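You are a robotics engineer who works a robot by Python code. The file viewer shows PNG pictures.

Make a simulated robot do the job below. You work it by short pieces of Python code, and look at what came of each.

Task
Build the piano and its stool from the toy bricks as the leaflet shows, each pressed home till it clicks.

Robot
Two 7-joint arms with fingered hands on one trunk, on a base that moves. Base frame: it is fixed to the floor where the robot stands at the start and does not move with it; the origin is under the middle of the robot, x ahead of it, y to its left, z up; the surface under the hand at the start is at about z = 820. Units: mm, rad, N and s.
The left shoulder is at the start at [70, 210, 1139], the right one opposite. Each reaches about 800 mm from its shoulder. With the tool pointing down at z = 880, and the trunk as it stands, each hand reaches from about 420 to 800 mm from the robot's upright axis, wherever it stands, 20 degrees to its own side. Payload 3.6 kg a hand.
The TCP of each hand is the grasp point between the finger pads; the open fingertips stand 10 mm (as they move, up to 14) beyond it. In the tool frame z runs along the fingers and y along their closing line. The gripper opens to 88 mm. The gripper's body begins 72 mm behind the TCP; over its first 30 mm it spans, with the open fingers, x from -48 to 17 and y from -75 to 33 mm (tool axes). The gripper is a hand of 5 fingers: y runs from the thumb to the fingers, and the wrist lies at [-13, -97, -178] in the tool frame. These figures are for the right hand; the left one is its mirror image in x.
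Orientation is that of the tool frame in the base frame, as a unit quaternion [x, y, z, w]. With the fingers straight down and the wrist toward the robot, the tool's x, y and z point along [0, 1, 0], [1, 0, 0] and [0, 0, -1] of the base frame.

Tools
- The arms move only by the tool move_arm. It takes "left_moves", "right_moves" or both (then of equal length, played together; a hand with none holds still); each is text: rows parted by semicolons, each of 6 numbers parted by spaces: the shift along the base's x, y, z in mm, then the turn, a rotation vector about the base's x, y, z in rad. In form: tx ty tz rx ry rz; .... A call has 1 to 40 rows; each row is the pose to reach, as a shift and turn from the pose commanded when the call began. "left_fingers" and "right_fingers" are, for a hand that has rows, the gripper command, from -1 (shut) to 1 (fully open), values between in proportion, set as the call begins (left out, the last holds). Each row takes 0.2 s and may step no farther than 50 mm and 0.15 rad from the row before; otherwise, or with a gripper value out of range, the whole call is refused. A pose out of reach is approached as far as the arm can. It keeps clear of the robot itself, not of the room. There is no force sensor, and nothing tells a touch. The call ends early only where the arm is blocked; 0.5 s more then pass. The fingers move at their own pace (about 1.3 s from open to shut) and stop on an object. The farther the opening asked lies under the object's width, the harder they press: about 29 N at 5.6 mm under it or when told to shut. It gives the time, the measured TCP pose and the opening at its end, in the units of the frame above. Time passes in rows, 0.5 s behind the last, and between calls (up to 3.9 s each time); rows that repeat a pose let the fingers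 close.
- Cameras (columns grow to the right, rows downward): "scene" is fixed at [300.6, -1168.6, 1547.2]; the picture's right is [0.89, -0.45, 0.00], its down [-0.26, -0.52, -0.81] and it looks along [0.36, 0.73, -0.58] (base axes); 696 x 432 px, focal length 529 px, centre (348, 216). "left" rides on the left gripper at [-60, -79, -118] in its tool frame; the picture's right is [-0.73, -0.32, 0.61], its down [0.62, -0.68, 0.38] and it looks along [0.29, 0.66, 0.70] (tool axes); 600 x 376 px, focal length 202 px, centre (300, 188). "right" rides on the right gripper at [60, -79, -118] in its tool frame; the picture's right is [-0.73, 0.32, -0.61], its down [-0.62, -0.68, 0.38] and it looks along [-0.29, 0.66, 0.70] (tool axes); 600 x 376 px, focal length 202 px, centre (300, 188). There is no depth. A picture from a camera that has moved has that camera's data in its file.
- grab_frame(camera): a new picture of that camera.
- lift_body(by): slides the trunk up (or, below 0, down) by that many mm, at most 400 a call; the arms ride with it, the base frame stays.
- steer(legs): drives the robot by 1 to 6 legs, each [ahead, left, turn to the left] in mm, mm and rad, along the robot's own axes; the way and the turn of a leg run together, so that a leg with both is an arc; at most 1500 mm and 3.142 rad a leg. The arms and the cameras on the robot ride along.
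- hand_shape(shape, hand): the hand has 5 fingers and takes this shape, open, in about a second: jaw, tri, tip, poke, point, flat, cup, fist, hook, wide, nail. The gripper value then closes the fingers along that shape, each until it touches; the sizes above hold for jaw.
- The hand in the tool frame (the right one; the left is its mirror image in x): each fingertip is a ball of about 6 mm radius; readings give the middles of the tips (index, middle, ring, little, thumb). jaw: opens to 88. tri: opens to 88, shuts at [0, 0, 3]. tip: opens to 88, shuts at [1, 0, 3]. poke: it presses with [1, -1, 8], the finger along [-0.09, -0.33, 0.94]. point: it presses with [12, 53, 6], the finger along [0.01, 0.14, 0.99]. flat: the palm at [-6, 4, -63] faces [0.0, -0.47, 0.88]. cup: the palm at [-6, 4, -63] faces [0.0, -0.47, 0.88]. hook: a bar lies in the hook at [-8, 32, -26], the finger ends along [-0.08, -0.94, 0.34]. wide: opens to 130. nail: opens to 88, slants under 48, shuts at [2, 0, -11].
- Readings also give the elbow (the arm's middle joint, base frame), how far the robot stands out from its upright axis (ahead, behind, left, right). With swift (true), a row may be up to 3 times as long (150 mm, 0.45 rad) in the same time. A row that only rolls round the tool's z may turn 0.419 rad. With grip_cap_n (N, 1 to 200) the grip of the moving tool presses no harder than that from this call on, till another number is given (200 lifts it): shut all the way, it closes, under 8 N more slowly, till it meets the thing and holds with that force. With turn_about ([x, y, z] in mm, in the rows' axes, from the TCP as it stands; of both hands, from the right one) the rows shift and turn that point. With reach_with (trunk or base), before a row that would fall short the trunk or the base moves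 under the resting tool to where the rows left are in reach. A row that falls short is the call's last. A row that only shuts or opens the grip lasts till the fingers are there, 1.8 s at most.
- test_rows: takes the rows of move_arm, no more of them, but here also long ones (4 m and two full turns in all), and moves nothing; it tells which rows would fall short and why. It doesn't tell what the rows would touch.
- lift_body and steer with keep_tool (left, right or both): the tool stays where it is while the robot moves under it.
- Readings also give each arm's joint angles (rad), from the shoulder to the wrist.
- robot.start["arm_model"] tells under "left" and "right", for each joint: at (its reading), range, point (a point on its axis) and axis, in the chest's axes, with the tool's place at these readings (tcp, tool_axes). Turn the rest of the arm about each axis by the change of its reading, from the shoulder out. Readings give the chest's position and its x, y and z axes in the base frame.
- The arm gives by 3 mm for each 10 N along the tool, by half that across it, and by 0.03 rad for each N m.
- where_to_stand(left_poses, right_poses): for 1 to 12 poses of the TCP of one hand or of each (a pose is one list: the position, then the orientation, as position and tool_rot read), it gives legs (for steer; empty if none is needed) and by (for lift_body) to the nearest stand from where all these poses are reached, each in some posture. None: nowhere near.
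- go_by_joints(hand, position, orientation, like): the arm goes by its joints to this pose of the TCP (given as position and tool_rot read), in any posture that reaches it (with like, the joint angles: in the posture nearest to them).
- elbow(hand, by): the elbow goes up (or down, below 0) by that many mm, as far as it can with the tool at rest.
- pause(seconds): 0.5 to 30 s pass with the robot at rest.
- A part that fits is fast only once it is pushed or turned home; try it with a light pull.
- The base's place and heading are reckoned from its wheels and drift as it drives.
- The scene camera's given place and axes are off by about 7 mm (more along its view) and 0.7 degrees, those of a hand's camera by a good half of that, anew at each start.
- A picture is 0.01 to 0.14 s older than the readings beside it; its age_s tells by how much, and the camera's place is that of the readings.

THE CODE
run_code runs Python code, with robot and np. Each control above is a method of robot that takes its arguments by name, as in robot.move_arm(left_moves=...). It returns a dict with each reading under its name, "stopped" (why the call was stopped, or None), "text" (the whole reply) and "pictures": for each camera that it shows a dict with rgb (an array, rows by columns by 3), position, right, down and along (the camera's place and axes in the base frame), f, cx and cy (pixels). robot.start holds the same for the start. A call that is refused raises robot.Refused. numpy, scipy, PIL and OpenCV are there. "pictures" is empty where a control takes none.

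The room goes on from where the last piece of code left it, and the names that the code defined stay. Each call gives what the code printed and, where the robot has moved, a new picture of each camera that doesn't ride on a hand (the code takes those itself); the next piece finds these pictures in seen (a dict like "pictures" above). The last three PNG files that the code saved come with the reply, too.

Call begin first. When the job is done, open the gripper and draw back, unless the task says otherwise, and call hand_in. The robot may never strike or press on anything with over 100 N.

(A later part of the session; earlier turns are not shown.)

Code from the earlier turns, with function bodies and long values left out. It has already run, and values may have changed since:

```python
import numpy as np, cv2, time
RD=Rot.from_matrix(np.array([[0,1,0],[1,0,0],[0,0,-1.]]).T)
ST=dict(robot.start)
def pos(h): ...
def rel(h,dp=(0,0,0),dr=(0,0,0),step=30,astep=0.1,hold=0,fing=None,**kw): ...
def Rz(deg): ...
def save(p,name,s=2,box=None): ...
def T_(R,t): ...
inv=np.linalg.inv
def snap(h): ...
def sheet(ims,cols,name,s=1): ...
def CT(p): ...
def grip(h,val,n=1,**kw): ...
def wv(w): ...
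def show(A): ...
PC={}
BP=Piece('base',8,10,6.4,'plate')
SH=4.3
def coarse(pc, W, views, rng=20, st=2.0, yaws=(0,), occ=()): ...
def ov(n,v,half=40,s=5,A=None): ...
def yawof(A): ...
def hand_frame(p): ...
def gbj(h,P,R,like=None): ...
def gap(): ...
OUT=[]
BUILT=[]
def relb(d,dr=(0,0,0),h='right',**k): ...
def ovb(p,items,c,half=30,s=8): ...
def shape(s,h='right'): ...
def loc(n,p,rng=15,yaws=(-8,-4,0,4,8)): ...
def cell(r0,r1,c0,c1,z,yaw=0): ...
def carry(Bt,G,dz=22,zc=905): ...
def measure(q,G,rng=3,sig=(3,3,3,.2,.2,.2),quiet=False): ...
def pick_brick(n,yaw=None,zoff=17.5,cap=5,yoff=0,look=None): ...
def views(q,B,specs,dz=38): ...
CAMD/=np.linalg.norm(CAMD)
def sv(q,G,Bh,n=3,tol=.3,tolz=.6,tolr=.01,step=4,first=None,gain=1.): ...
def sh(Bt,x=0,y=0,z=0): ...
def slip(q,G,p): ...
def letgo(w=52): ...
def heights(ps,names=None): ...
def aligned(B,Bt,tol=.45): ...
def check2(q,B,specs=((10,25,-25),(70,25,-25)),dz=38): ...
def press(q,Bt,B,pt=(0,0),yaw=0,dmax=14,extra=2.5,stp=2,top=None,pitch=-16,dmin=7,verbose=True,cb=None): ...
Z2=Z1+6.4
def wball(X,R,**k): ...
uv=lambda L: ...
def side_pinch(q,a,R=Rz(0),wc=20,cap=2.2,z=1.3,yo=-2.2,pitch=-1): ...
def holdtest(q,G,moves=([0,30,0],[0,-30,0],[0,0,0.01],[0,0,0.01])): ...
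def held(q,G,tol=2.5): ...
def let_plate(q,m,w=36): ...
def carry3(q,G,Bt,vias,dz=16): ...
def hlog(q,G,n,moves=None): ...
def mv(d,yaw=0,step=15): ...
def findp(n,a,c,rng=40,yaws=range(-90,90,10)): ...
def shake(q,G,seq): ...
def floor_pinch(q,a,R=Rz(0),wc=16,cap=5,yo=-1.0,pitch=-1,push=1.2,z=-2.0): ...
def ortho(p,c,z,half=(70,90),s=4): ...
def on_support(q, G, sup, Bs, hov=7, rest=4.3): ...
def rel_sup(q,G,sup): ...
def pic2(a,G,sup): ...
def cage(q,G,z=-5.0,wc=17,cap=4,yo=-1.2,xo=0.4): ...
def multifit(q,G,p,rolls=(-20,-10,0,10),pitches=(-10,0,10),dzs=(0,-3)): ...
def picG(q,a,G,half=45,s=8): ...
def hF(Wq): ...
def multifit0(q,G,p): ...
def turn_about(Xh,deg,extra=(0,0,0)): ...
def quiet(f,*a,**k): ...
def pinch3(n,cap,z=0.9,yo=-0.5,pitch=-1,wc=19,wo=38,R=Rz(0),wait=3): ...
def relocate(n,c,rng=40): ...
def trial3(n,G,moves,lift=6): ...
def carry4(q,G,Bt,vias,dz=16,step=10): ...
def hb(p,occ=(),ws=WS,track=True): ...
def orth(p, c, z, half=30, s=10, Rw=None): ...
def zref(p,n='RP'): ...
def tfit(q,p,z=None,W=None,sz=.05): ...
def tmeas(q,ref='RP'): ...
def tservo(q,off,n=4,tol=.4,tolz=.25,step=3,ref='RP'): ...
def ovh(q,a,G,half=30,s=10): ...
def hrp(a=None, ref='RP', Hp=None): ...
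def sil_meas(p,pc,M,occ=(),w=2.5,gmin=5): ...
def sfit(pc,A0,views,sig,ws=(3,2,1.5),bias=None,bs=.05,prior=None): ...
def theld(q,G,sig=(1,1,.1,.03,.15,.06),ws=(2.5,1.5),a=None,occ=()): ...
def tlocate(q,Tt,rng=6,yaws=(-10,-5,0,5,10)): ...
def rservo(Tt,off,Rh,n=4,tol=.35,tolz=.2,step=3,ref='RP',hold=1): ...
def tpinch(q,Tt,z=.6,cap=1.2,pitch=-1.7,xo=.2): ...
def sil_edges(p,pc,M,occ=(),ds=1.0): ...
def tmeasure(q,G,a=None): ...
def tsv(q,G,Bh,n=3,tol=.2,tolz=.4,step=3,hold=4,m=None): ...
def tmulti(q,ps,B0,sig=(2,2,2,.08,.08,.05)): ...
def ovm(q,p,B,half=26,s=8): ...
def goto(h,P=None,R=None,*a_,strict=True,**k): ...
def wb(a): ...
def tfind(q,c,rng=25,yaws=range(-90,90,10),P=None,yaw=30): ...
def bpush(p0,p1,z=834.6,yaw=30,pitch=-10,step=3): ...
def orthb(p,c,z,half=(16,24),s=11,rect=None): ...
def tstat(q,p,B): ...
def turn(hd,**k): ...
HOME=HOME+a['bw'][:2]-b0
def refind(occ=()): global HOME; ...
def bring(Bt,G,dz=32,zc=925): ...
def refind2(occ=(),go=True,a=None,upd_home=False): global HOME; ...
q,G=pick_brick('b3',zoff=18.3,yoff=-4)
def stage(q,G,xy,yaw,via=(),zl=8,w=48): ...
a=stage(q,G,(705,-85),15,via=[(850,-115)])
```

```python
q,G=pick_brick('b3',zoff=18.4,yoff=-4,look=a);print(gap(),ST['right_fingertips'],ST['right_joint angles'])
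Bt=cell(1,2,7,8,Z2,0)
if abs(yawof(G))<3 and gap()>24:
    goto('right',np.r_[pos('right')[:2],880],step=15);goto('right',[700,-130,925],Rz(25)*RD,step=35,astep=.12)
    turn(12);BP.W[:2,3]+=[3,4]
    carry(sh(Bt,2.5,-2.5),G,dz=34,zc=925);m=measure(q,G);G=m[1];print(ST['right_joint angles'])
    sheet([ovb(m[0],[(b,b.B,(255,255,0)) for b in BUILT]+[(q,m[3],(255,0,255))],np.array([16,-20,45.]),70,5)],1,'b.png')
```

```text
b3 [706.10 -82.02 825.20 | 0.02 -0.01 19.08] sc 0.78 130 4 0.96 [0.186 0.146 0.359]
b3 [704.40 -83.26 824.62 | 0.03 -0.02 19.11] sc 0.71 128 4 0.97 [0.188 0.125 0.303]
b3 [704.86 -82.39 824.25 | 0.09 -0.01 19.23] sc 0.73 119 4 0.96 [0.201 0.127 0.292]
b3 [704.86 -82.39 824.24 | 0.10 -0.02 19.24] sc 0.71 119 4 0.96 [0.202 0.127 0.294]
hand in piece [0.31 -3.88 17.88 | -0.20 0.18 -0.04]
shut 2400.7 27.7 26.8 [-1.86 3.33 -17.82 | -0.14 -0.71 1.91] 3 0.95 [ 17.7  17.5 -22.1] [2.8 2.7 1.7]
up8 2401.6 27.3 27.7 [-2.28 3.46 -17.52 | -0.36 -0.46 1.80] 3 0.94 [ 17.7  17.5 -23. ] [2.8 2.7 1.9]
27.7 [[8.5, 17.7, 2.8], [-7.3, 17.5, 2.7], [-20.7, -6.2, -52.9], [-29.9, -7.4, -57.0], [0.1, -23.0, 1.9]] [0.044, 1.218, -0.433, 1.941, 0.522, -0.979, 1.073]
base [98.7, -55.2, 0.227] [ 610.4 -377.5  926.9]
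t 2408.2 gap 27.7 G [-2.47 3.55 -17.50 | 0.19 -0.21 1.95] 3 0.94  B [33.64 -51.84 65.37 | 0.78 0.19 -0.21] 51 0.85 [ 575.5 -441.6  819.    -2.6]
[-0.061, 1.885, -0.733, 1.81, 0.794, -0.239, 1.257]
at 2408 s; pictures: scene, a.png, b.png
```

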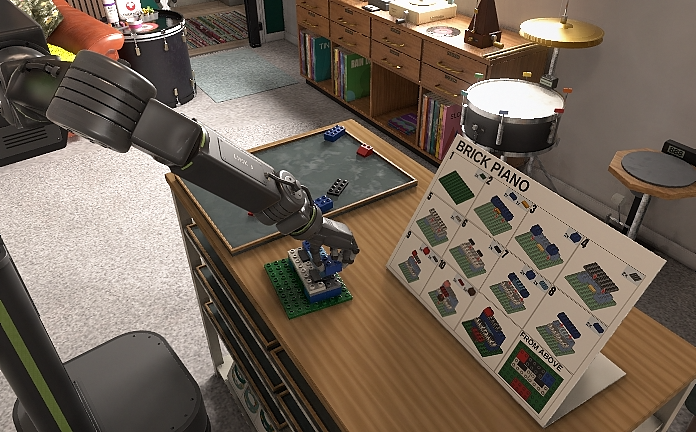

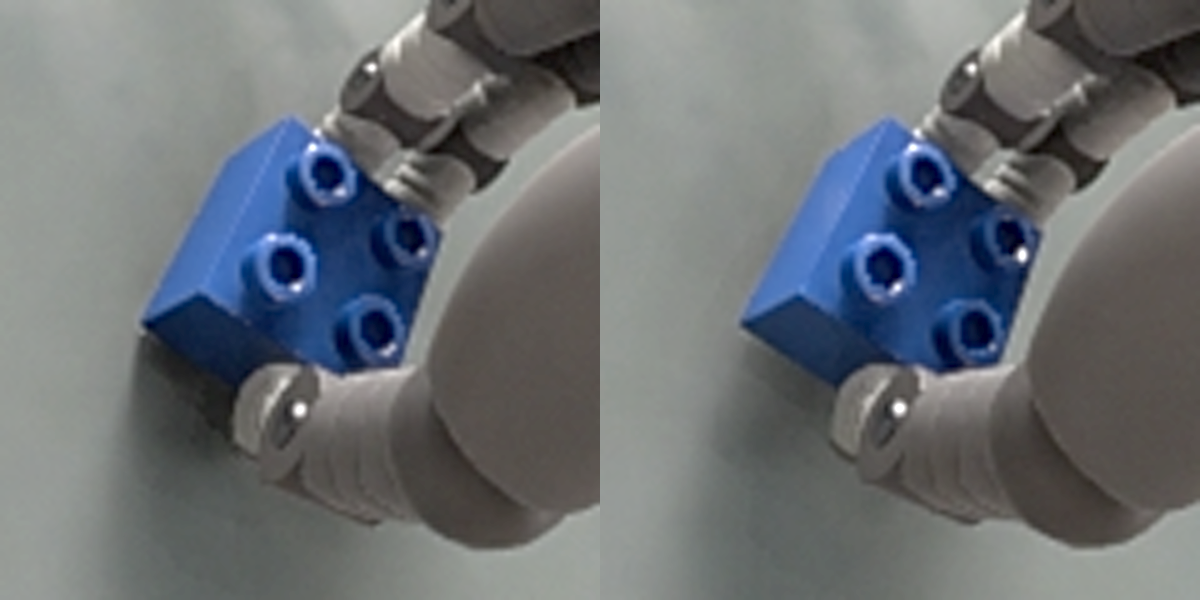

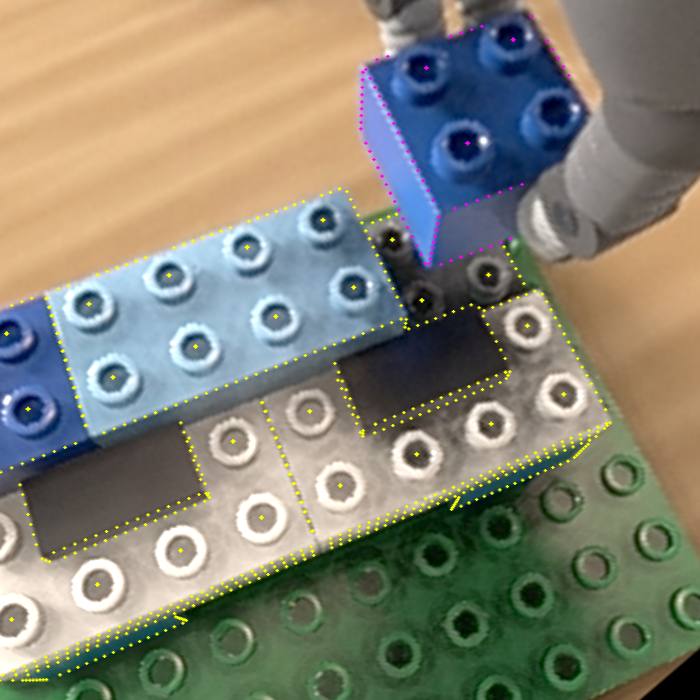

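```python
def setdown3(q,G,Bt,off=(0,0),first=None,hov=7.0,bias=.8,endz=2.6,res=.08,z2=5.4):
    Gc=G.copy();Gc[:3,3]+=bias*CAMD
    p,H,B=sv(q,Gc,sh(Bt,off[0],off[1],hov+1),n=2,tol=.8,tolz=1.2,step=5,first=first)
    G2,inf=slip(q,G,p);print('  slip',show(inv(G)@G2),inf['ns']);Gc=G2.copy();Gc[:3,3]+=bias*CAMD;G=G2
    p,H,B=sv(q,Gc,sh(Bt,off[0]*.5,off[1]*.5,z2+.2),n=1,tol=.3,tolz=.4,step=2,first=p)
    p,H,B=sv(q,Gc,sh(Bt,off[0]*res,off[1]*res,z2),n=4,tol=.3,tolz=.7,step=2,first=p,gain=.8)
    lag=0
    for i in range(6):
        e=sh(Bt,off[0]*res,off[1]*res)[:3,3]-B[:3,3];dz=B[2,3]-Bt[2,3]
        if dz<endz+.4 or lag>1.8:break
        k=.7 if dz>4.6 else 0;s_=min(1.2,dz-endz)
        relb([e[0]*k,e[1]*k,-s_],step=1.5,hold=1)
        p=snap('right');H=hb(p,occ=[(q,inv(CT(p))@hand_frame(p)@G)]);B=H@Gc;G2,inf=slip(q,G,p);lag+=s_-(dz-(B[2,3]-Bt[2,3]))
        print('  down',show(B),'slip',(G2[:3,3]-G[:3,3]).round(1),'lag %.1f'%lag,p['bw'].round(1))
    if lag>1.2:relb([0,0,lag-.6],step=1.5,hold=0)
    return p,H@G2
p,B=setdown3(q,G,Bt,off=(2,-2),first=m[0]);print(show(B),gap())
letgo(46);B=check2(q,sh(Bt,z=3.3));print(aligned(B,Bt));OUT.clear()
```

```text
sv 2 [34.54 -50.10 39.12 | 0.17 -0.01 -0.22] [ 574.6 -442.9  819.3   -2.7]
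  slip [0.16 0.13 0.40 | -1.50 -0.66 0.07] 3
  sv 1 [32.34 -48.89 38.48 | -0.32 -0.22 0.16] [ 574.6 -441.5  818.8   -2.6]
  sv 1 [31.90 -48.25 36.83 | 0.00 0.31 0.15] [ 574.5 -441.   818.    -2.7]
  down [32.06 -48.25 36.04 | 0.03 0.40 0.19] slip [0.4 0.3 0.3] lag 0.4 [ 573.8 -442.2  818.6   -2.7]
  down [32.42 -47.95 36.01 | 0.01 0.38 0.17] slip [0.1 0.1 0.2] lag 1.6 [ 573.7 -442.2  818.6   -2.6]
  down [32.05 -47.59 35.96 | -0.05 0.42 0.12] slip [ 0.1 -0.   0.4] lag 2.7 [ 575.2 -442.8  818.8   -2.7]
[32.53 -47.93 35.72 | -0.07 1.03 -0.20] 28.4
check [32.03 -47.83 35.46 | -0.18 0.74 0.18] corners(++,+-,-+,--) [3.2  3.3  3.61 3.71] 8 1.0 [ 573.4 -440.8  820.3   -2.7]
True
at 2421 s; pictures: scene, a.png
```

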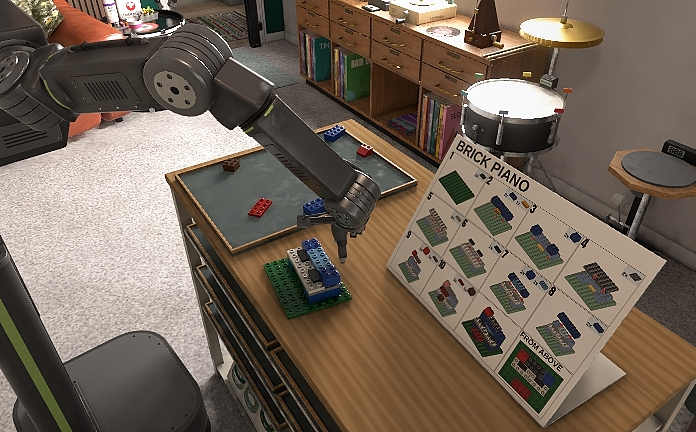

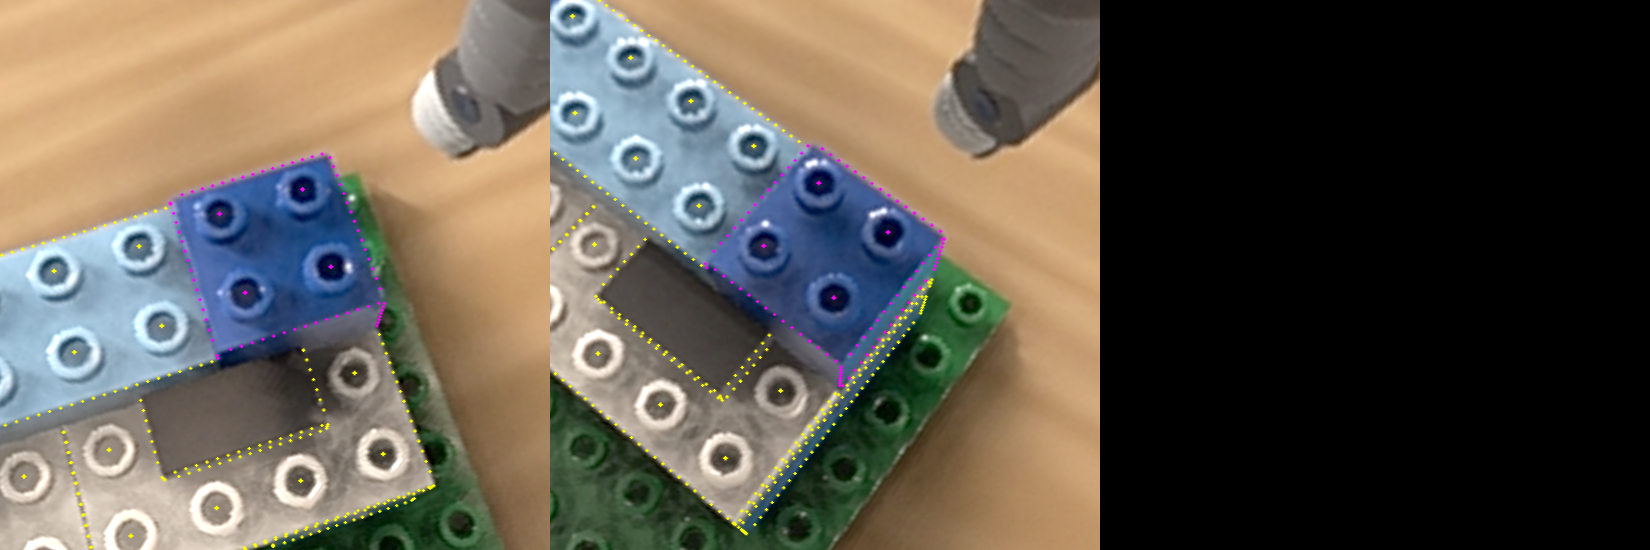

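```python
def reset(yaw=8,P=(590,-400,1000)):
    goto('right',np.r_[pos('right')[:2],965],step=25);goto('right',P,Rz(yaw+15)*RD,step=30,astep=.14)
    gbj('right',P,Rz(yaw)*RD,[1.2,1.6,-1.5,2.0,1.1,-.7,.5]);print(ST['right_joint angles'])
reset()
B=press(q,Bt,B,pt=(0,0),yaw=8,dmax=12,dmin=11,stp=2.5);print(ST['right_joint angles'])
B=check2(q,B)
```

```text
[0.62, 1.908, -0.951, 2.155, 1.197, -0.616, 0.712]
cmd 6.5 give 1.1 ball [ 32.2 -47.8  61.1] [3.4 4.3 3.3 4.2] 1 0.79 
cmd 9.0 give 2.8 ball [ 33.  -47.6  60.2] [1.2 2.2 3.3 4.3] 2 0.81 
cmd 11.5 give 4.2 ball [ 34.1 -46.2  59. ] [-0.4 -0.   3.7  4.2] 1 0.83 
cmd 14.0 give 6.3 ball [ 34.1 -47.4  58.4] [-0.6 -0.   3.2  3.8] 1 0.83 
cmd 16.5 give 7.4 ball [ 32.  -48.   58.8] [-0.1  0.3 -0.1  0.3] 2 0.9 
cmd 19.0 give 9.6 ball [ 31.4 -47.9  58.5] [-0.4 -0.1 -0.3 -0. ] 1 0.91 
cmd 21.5 give 11.9 ball [ 31.6 -48.   57. ] [-0.5 -0.5 -0.2 -0.1] 1 0.94 
max give 11.9 [-0.4 -0.4 -0.3 -0.3] 4 plate moved [ 7.  -1.7 -0.   1.4]
[1.391, 1.82, -2.012, 1.829, 0.23, -0.152, 1.318]
check [31.96 -47.88 31.64 | -0.11 0.41 0.12] corners(++,+-,-+,--) [-0.51 -0.44 -0.28 -0.22] 8 1.0 [ 579.2 -444.2  820.3   -1.3]
at 2449 s; pictures: scene, a.png
```

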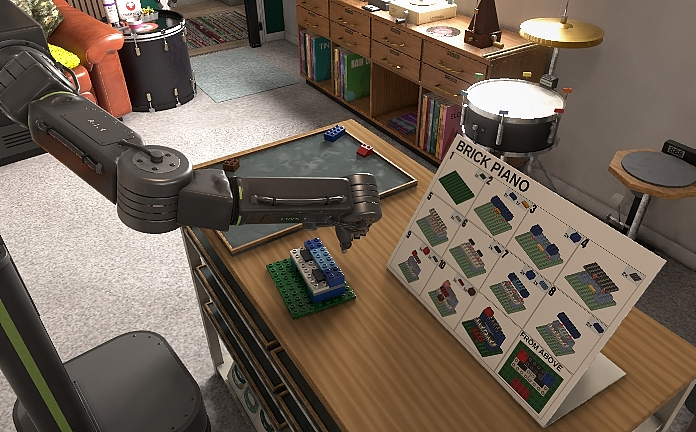

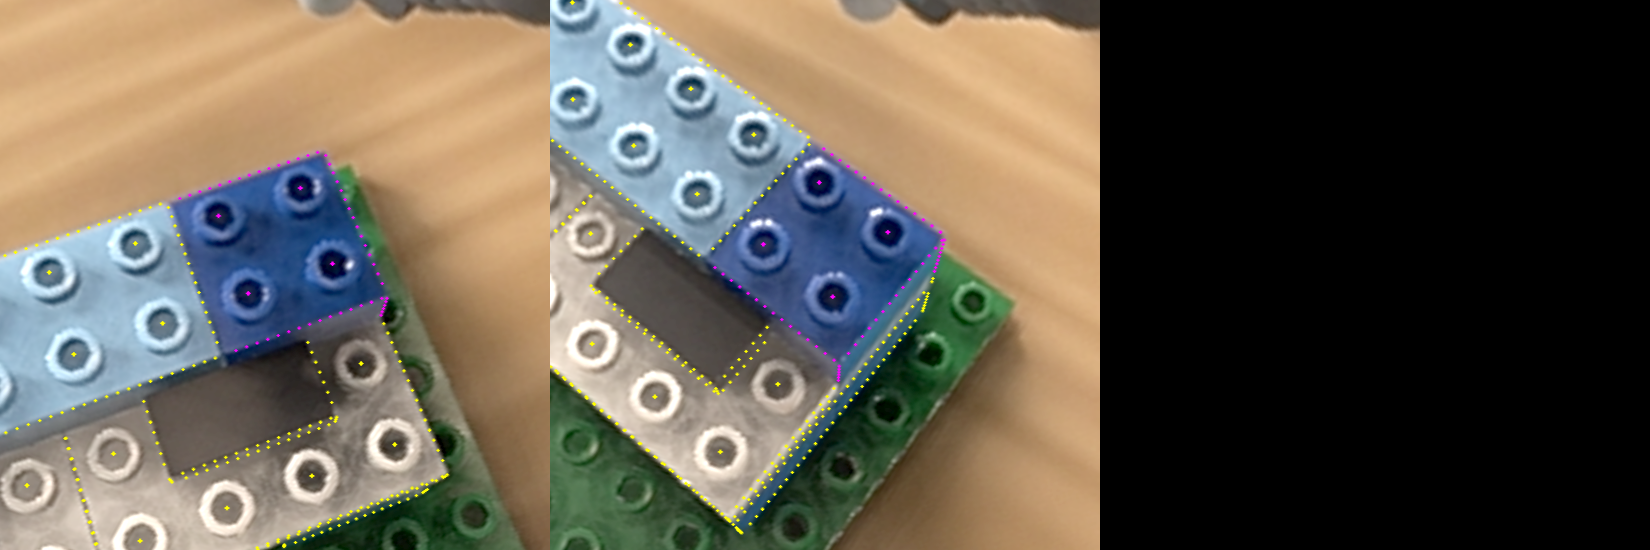

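```python
q.B=Bt.copy();BUILT.append(q)
ps=views(PC['LB'],cell(1,2,3,6,Z2),[(10,35,-30),(45,35,-30),(80,35,-30)],dz=45);heights(ps)
goto('right',[660,-330,945],Rz(60)*RD,step=30,astep=.14)
shape('tri');grip('right',wv(46),2,grip_cap_n=5)
goto('right',[705,-235,900],Rz(80)*RD,step=30,astep=.14,hold=1);a=snap('right');loc('B3',a,12)
save(ortho(a,(700,-235),836.5,(70,70),3),'a.png');print(ST['right_joint angles'])
```

```text
W2 [-0.05 0.06 -0.09 | 0.33 0.13 0.09] corners [ 0.06 -0.31  0.13 -0.24] 18 0.86 [0.17 0.3  0.45]
W1 [-0.01 -0.08 -0.22 | -0.50 0.09 0.03] corners [-0.52  0.04 -0.47  0.09] 17 0.74 [0.17 0.39 0.5 ]
b4 [-0.00 0.00 0.08 | 0.03 -0.11 0.02] corners [0.12 0.11 0.06 0.04] 12 1.0 [0.2  0.26 0.27]
LB [0.02 -0.01 -0.07 | -0.11 0.10 0.02] corners [-0.16 -0.03 -0.1   0.02] 24 1.0 [0.12 0.21 0.23]
b3 [-0.00 -0.01 -0.13 | 0.09 0.17 0.13] corners [-0.15 -0.2  -0.06 -0.11] 12 1.0 [0.18 0.25 0.26]
B3 [692.38 -235.74 826.56 | 0.18 0.01 -75.92] sc 0.67 181 8 0.98 [0.09  0.122 0.271]
[0.815, 0.922, -0.803, 1.312, 1.672, -1.215, -1.056]
at 2460 s; pictures: scene, a.png
```

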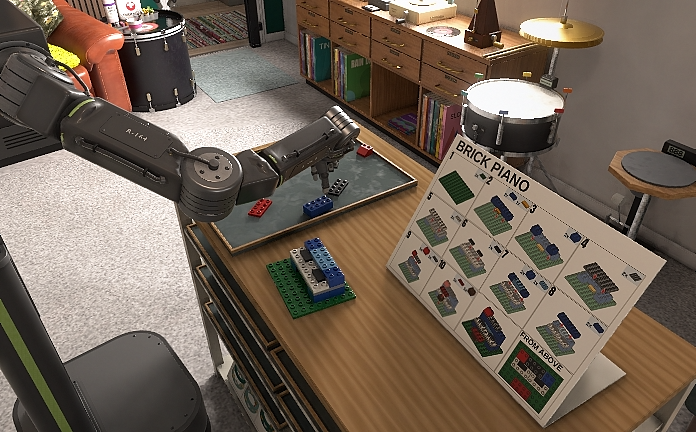

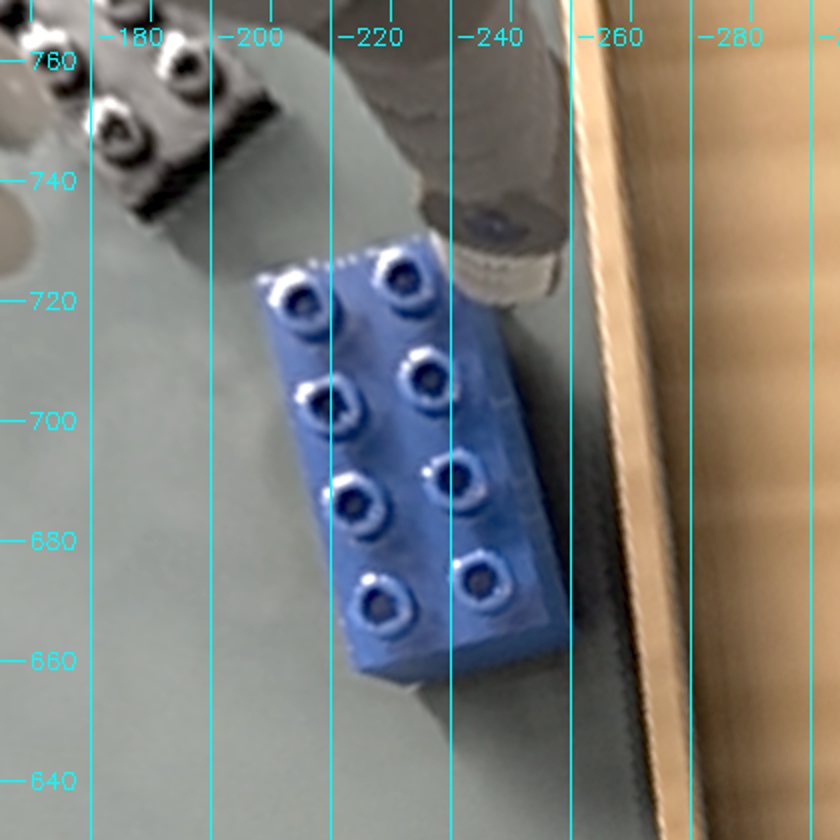

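```python
q=PC['B3'];q.W=q.W@T_(Rz(180),[0,0,0]);print(show(q.W))
t=goto('right',np.r_[q.W[:2,3],844],Rz(yawof(q.W))*RD,test=True);print(t[:400])
if t.startswith('every'):
    goto('right',np.r_[q.W[:2,3],880],Rz(yawof(q.W))*RD,step=20,astep=.12,fing=wv(40),hold=1);a=snap('right');loc('B3',a,5);print(ST['right_joint angles'])
    q,G=pick_brick('B3',zoff=17.8,look=a);print(gap(),ST['right_fingertips'])
```

```text
[692.38 -235.74 826.56 | -0.18 -0.01 104.08]
every row is in reach
right fingertips at the last pose, as now bent (base frame): [[679.0, -208.0, 841.0], [693.0, -204.0, 841.0], [716.0, -235.0, 890.0], [726.0, -233.0, 895.0], [701.0, -263.0, 841.0]]
B3 [692.22 -235.62 826.45 | 0.02 -0.07 104.20] sc 0.61 151 5 0.98 [0.171 0.098 0.356]
[1.007, 0.852, -1.087, 1.086, 1.887, -1.379, -1.531]
B3 [692.22 -235.61 826.42 | 0.02 -0.06 104.21] sc 0.62 148 5 0.98 [0.172 0.099 0.357]
B3 [691.23 -234.85 825.66 | 0.02 -0.02 104.03] sc 0.57 122 5 0.97 [0.23  0.106 0.367]
B3 [692.37 -236.00 826.99 | -0.04 -0.02 103.89] sc 0.50 118 5 0.98 [0.216 0.104 0.283]
B3 [692.36 -235.99 826.99 | -0.04 -0.02 103.94] sc 0.56 119 5 0.98 [0.2   0.098 0.269]
hand in piece [0.11 -0.12 17.76 | -0.02 -0.45 0.16]
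shut 2464.8 27.7 27.4 [-1.51 -0.04 -17.28 | 0.34 1.23 0.80] 4 0.98 [ 19.   19.6 -21.4] [3.8 2.6 2.4]
up8 2465.6 27.7 27.4 [-1.70 0.07 -17.14 | 0.66 1.39 0.82] 4 0.95 [ 19.   19.6 -21.4] [3.8 2.6 2.4]
27.4 [[8.7, 19.0, 3.8], [-7.4, 19.6, 2.6], [-20.2, -4.7, -53.0], [-30.8, -6.0, -58.6], [0.0, -21.4, 2.4]]
at 2466 s; pictures: scene, a.png
```

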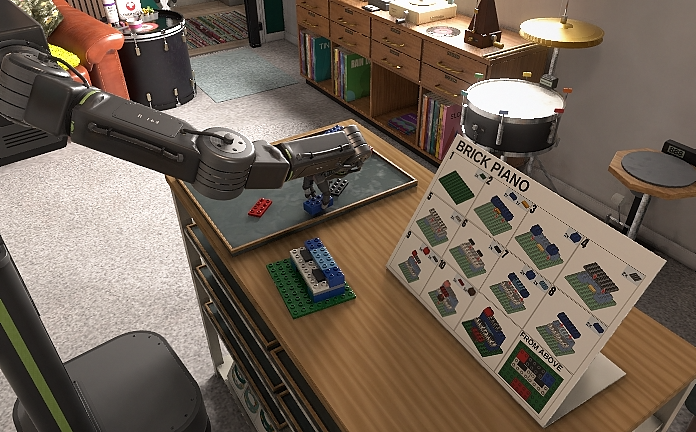

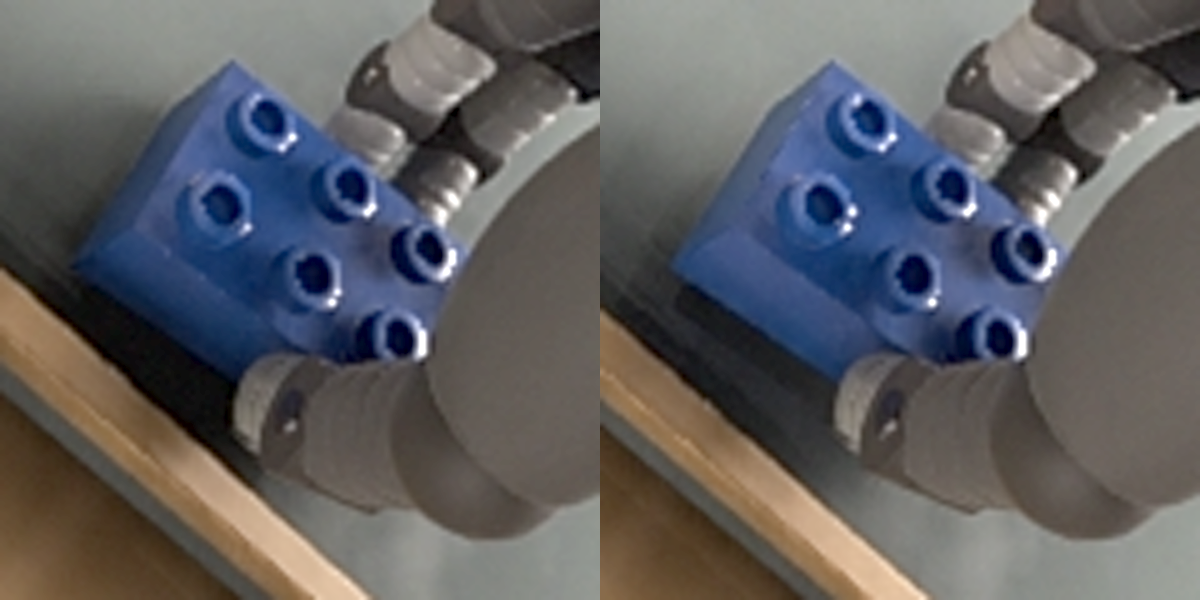

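```python
Bt=cell(1,2,1,4,51.2,0)
goto('right',np.r_[pos('right')[:2]+[0,5],865],step=10)
goto('right',[670,-260,900],Rz(50)*RD,step=25,astep=.12)
carry(Bt,G,dz=24,zc=915);m=measure(q,G);G=m[1];print(ST['right_joint angles'])
sheet([ovb(m[0],[(b,b.B,(255,255,0)) for b in BUILT]+[(q,m[3],(255,0,255))],np.array([16,20,60.]),70,5)],1,'b.png')
if m[0]['inf']['inl']>.75 and m[0]['inf']['ns']>20:
    p,B=setdown3(q,G,Bt,first=m[0],z2=5.8);print(show(B),gap())
    letgo(46);B=check2(q,sh(Bt,z=3.3));print(aligned(B,Bt));OUT.clear()
```

```text
OFF TARGET [-2.266 -2.656  2.   ] None [0.913, 1.689, -1.396, 2.037, 0.733, -0.674, 1.101]  1.0]]
t 2472.7 gap 27.1 G [-1.31 -0.87 -18.51 | -0.39 -0.04 0.37] 4 0.93  B [32.70 31.57 72.48 | -1.44 -1.36 -0.51] 41 0.88 [ 580.1 -443.8  818.3   -1.4]
[0.906, 1.669, -1.401, 2.021, 0.712, -0.674, 1.117]
  sv 2 [32.38 31.70 58.24 | -0.07 -0.32 -0.01] [ 579.6 -443.3  819.2   -1.4]
  slip [-0.09 0.26 0.79 | -0.71 -0.70 0.13] 4
  sv 1 [31.86 31.86 58.03 | 0.32 0.26 0.10] [ 581.1 -444.4  819.    -1.3]
  sv 2 [32.06 32.01 57.32 | -0.33 0.07 0.10] [ 580.4 -443.3  819.    -1.2]
  down [32.36 31.82 56.19 | -0.35 0.04 0.09] slip [-0.2  0.1  0.5] lag 0.1 [ 579.1 -444.4  819.3   -1.3]
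  down [32.10 31.84 54.80 | -0.26 0.07 -0.03] slip [-0.1  0.3  0.8] lag -0.1 [ 579.1 -444.6  818.4   -1.2]
  down [32.07 31.89 54.48 | -0.27 0.07 -0.10] slip [0.1 0.1 0.2] lag 0.6 [ 579.  -444.6  818.5   -1.1]
  down [32.13 32.05 54.04 | -0.35 0.06 -0.05] slip [0.2 0.1 0.4] lag 0.8 [ 579.9 -443.6  818.7   -1.1]
[32.72 31.87 53.80 | -0.20 0.49 0.11] 27.1
check [32.17 32.06 54.37 | 0.06 1.15 0.09] corners(++,+-,-+,--) [2.88 2.82 3.52 3.46] 16 0.78 [ 579.6 -444.   818.9   -1.3]
True
at 2485 s; pictures: scene, b.png, a.png
```

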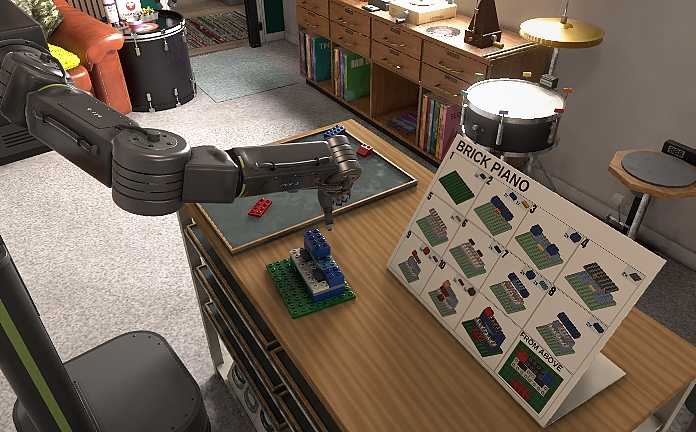

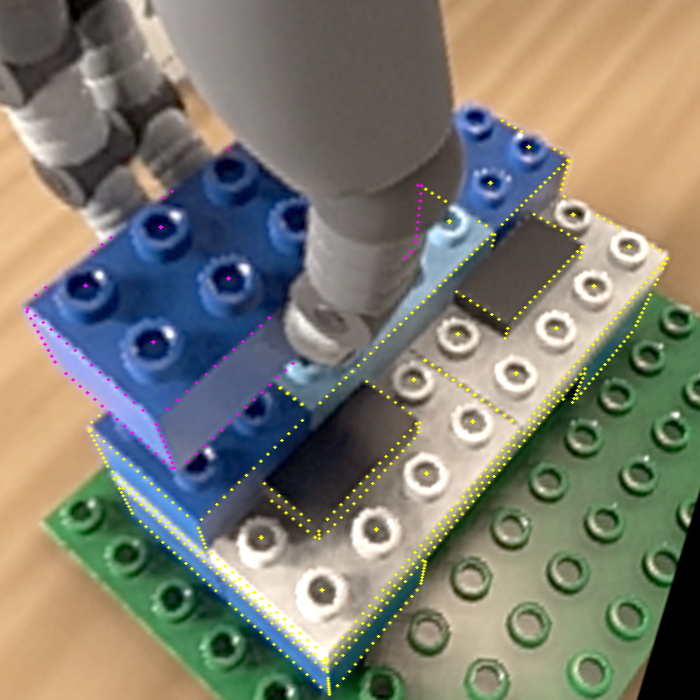

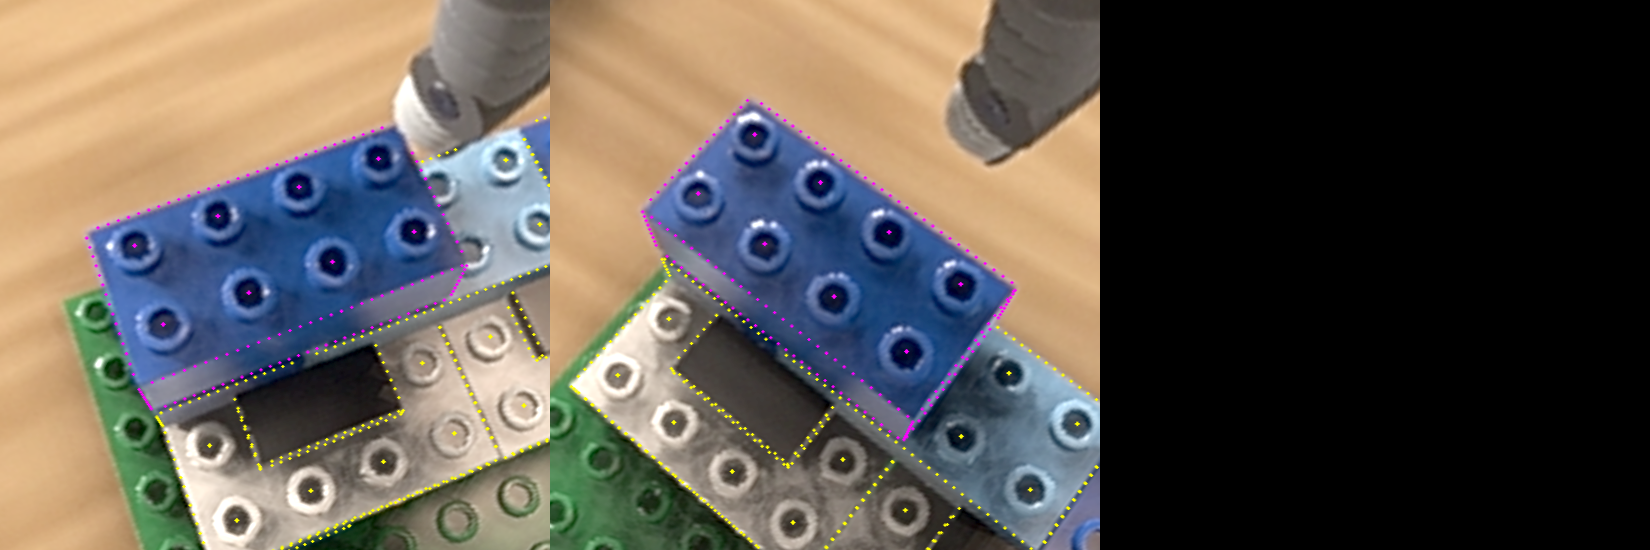

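```python
B=press(q,Bt,B,pt=(0,0),yaw=8,dmax=14,dmin=13,stp=2.5);print(ST['right_joint angles'])
B=check2(q,B)
```

```text
cmd 6.5 give 1.2 ball [33.  31.2 81.3] [3.8 4.4 3.6 4.2] 4 1.0 
cmd 9.0 give 2.8 ball [32.1 31.1 80. ] [3.9 4.8 3.4 4.3] 4 0.88 
cmd 11.5 give 5.1 ball [32.2 31.1 79.7] [3.5 4.5 3.4 4.3] 4 0.88 
cmd 14.0 give 6.2 ball [33.6 31.5 78.1] [0.5 2.3 2.8 4.6] 4 1.0 
cmd 16.5 give 8.3 ball [33.4 31.7 78.4] [0.3 1.4 3.1 4.2] 4 1.0 
cmd 19.0 give 10.5 ball [33.1 31.6 78.1] [0.3 0.9 3.2 3.8] 4 1.0 
cmd 21.5 give 12.8 ball [33.4 31.2 77.5] [0.4 0.7 3.3 3.6] 4 0.75 
cmd 22.9 give 14.2 ball [33.1 31.3 77.5] [0.6 1.3 3.3 4. ] 4 0.88 
re-found base {'ns': 33, 'inl': 0.95} shift 4.6
max give 14.2 [0.4 0.7 3.1 3.4] 7 plate moved [ 6.1 -0.7 -1.3 -1.2]
[1.264, 1.752, -1.852, 2.026, 0.166, -0.38, 1.428]
check [31.73 32.11 52.60 | 0.17 6.86 0.10] corners(++,+-,-+,--) [-0.4  -0.59  3.4   3.21] 16 0.97 [ 585.5 -444.5  819.2   -2.5]
at 2511 s; pictures: scene, a.png
```

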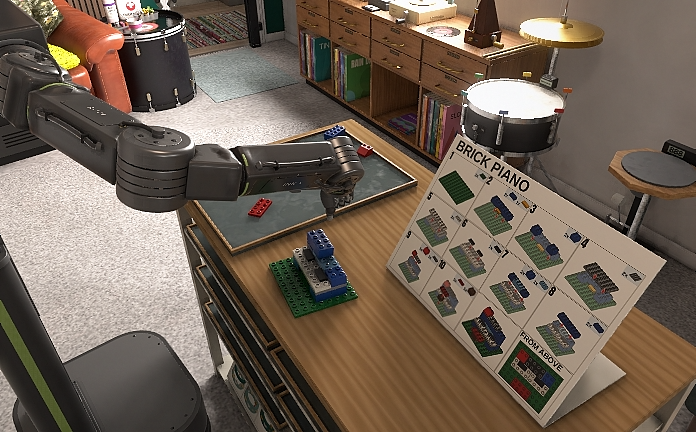

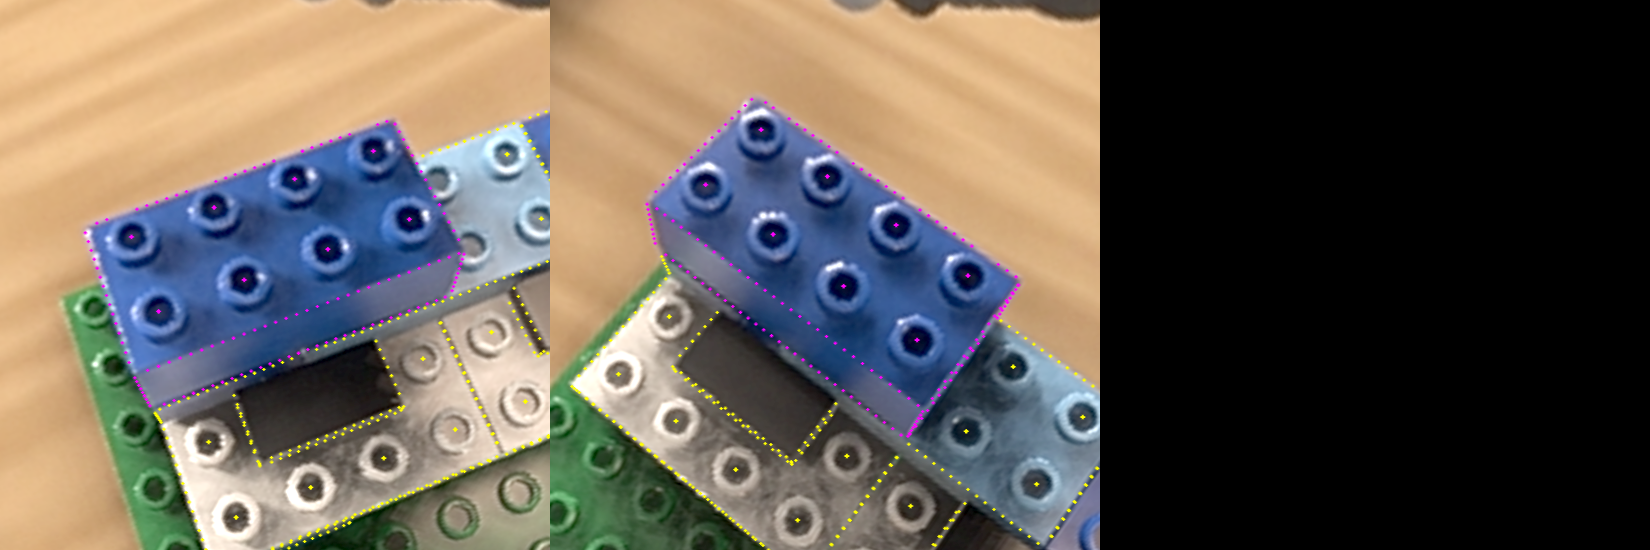

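```python
B=press(q,Bt,B,pt=(-7,-8),top=q.h+SH,yaw=8,dmax=10,dmin=8,stp=2.2)
B=check2(q,B)
```

```text
cmd 3.2 give 1.0 ball [27.1 22.7 83.5] [0.  0.7 3.  3.7] 4 1.0 
cmd 5.4 give 1.7 ball [27.3 23.2 82. ] [0.2 1.  3.  3.7] 4 1.0 
cmd 7.6 give 3.4 ball [27.2 23.2 81.6] [-0.   0.8  2.9  3.7] 4 1.0 
cmd 9.8 give 4.1 ball [25.9 23.4 79.9] [1.1 1.4 1.3 1.7] 4 1.0 
cmd 12.0 give 5.4 ball [26.  23.3 79.6] [1.4 1.1 0.6 0.3] 4 1.0 
cmd 14.2 give 7.2 ball [26.5 23.2 78.6] [1.6 1.5 0.6 0.6] 4 1.0 
cmd 16.4 give 9.4 ball [26.1 23.9 78.2] [1.4 1.2 0.6 0.4] 4 1.0 
cmd 17.2 give 10.1 ball [24.6 24.1 79.4] [ 1.   1.4 -0.2  0.2] 4 1.0 
max give 10.1 [ 1.   1.4 -0.2  0.2] 7 plate moved [-9.4  2.7 -1.3  0.3]
check [32.31 32.21 51.15 | 0.51 -1.23 0.09] corners(++,+-,-+,--) [ 0.58  0.01 -0.11 -0.68] 16 0.94 [ 577.7 -443.6  818.8   -2. ]
at 2533 s; pictures: scene, a.png
```

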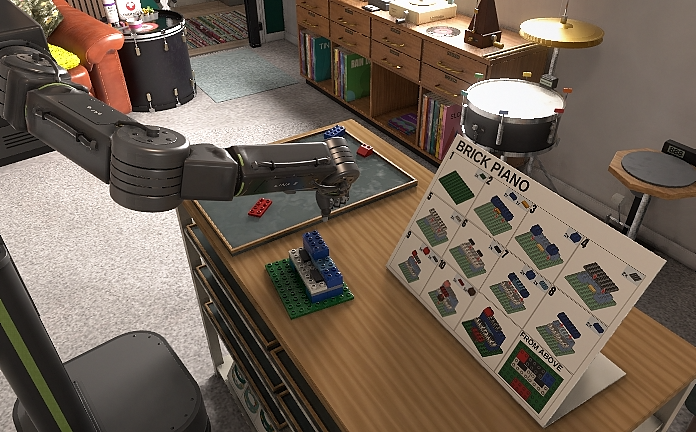

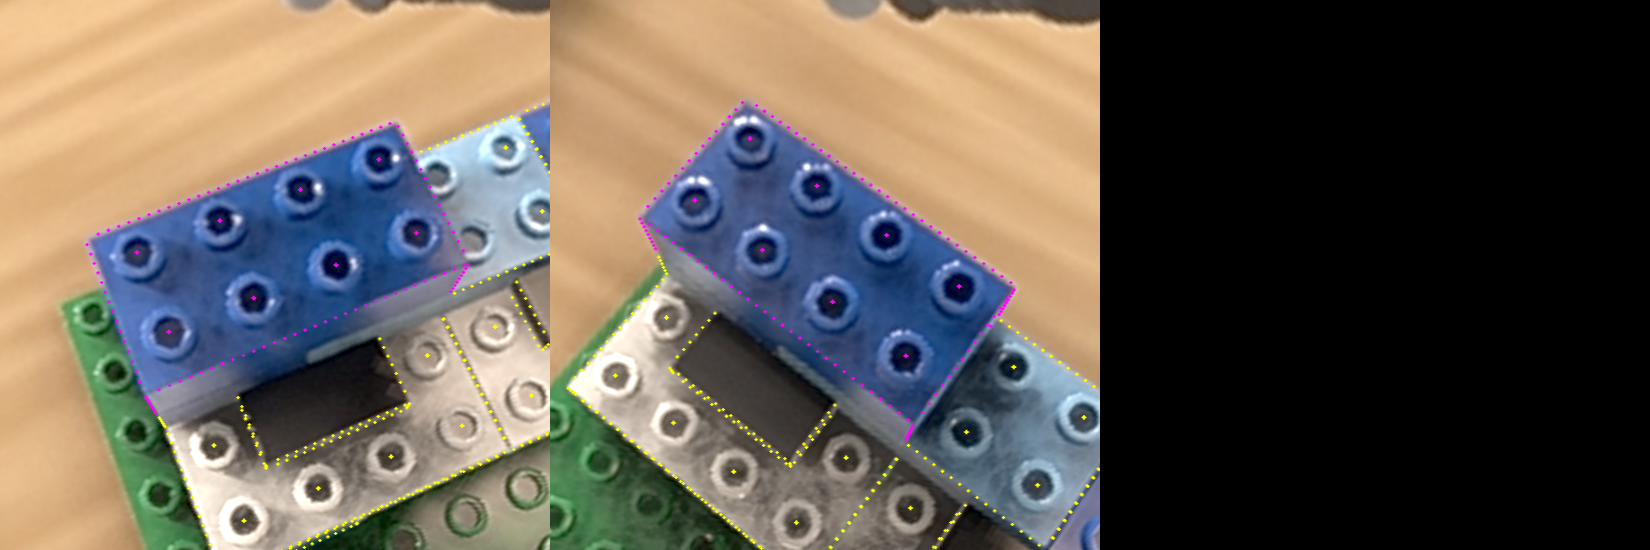

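```python
B=press(q,Bt,B,pt=(0,16),yaw=8,dmax=14,dmin=13,stp=3)
B=check2(q,B,specs=((10,25,-25),(45,25,-25),(80,25,-25)))
```

```text
cmd 7.0 give 2.5 ball [31.9 48.2 76.6] [-0.5  0.1 -0.5  0.2] 1 1.0 
cmd 10.0 give 5.1 ball [31.7 48.7 76.1] [-0.5  0.2 -0.4  0.3] 1 1.0 
cmd 13.0 give 7.8 ball [32.8 49.2 77. ] [-0.7  0.4 -0.5  0.6] 1 1.0 
cmd 16.0 give 10.4 ball [32.4 49.2 76.6] [-0.5  0.4 -0.3  0.6] 1 1.0 
cmd 19.0 give 13.3 ball [32.4 49.2 76.5] [-0.5  0.6 -0.3  0.7] 1 1.0 
max give 13.3 [ 0.2  0.8 -0.2  0.4] 5 plate moved [-2.1 -2.2 -1.2 -0.9]
check [32.15 32.18 50.93 | 0.02 0.40 0.04] corners(++,+-,-+,--) [-0.37 -0.38 -0.15 -0.16] 24 0.85 [ 577.4 -446.3  819.1   -2.9]
at 2555 s; pictures: scene, a.png
```

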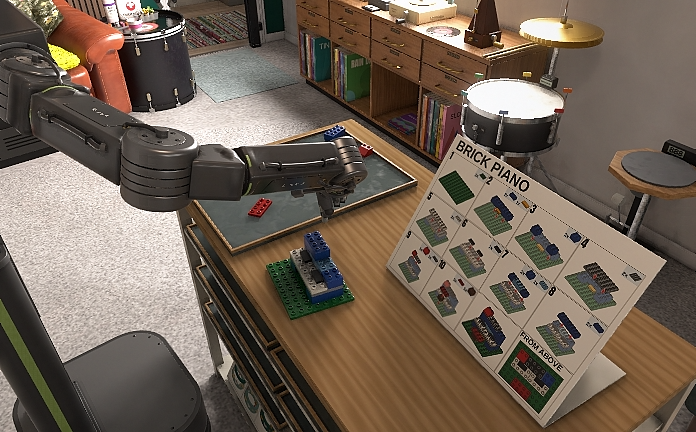

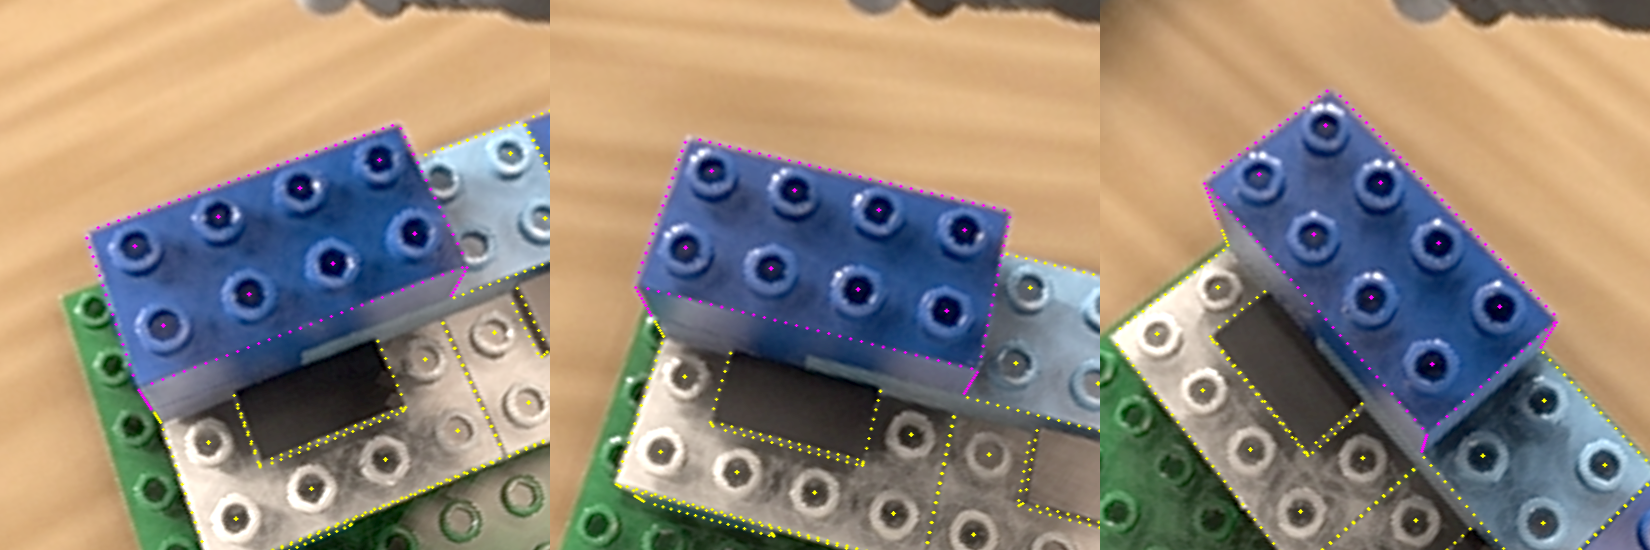

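```python
q.B=Bt.copy();BUILT.append(q)
goto('right',[640,-330,960],Rz(5)*RD,step=30,astep=.14)
shape('tri');grip('right',wv(46),2,grip_cap_n=5)
turn(45);print(ST['chest position'],ST['right_joint angles'])
goto('right',[880,30,920],Rz(35)*RD,step=35,astep=.14,hold=1);a=snap('right');print(ST['right_joint angles']);loc('B4',a,15);loc('SL',a,12)
save(ortho(a,(880,30),836.5,(75,110),3),'a.png')
q=PC['B4']
for yw in (yawof(q.W),yawof(q.W)+180,yawof(q.W)+90):print(yw,goto('right',np.r_[q.W[:2,3],845],Rz(yw)*RD,test=True)[:300].split('right fingertips')[0])
```

```text
base [96.0, -54.9, 0.775] [702.8  -9.1 960. ]
[100.8, -55.7, 1212.6] [1.173, 1.522, -1.408, 2.079, 0.934, -0.927, 0.92]
[1.19, 1.066, -1.339, 1.119, 1.279, -0.768, 0.284]
B4 [886.44 67.32 827.12 | 0.10 -0.06 -60.28] sc 0.72 213 8 0.99 [0.06  0.19  0.348]
SL [915.83 -62.33 825.23 | -0.08 -0.00 19.17] sc 0.77 154 2 0.87 [0.307 0.409 0.657]
-60.27541103808881 right hand would fall short: row 10, 11, 12 (row 10: the arm is stretched; short by 4.0 mm and 0.07 rad; no clear posture reaches the last pose from here; it does with the base 100.0 mm ahead and 0.0 to the left; with reach_with the robot looks for a place from which the rows are in reach)
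right fin
119.7245889619112 right hand would fall short: row 6, 7, 8, 9, 10 (row 6: the arm is stretched; short by 11.0 mm and 0.175 rad; no clear posture reaches the last pose from here; it does with the base 200.0 mm ahead and 0.0 to the left; with reach_with the robot looks for a place from which the rows are in reach)
righ
29.724588961911188 every row is in reach
at 2565 s; pictures: scene, a.png
```

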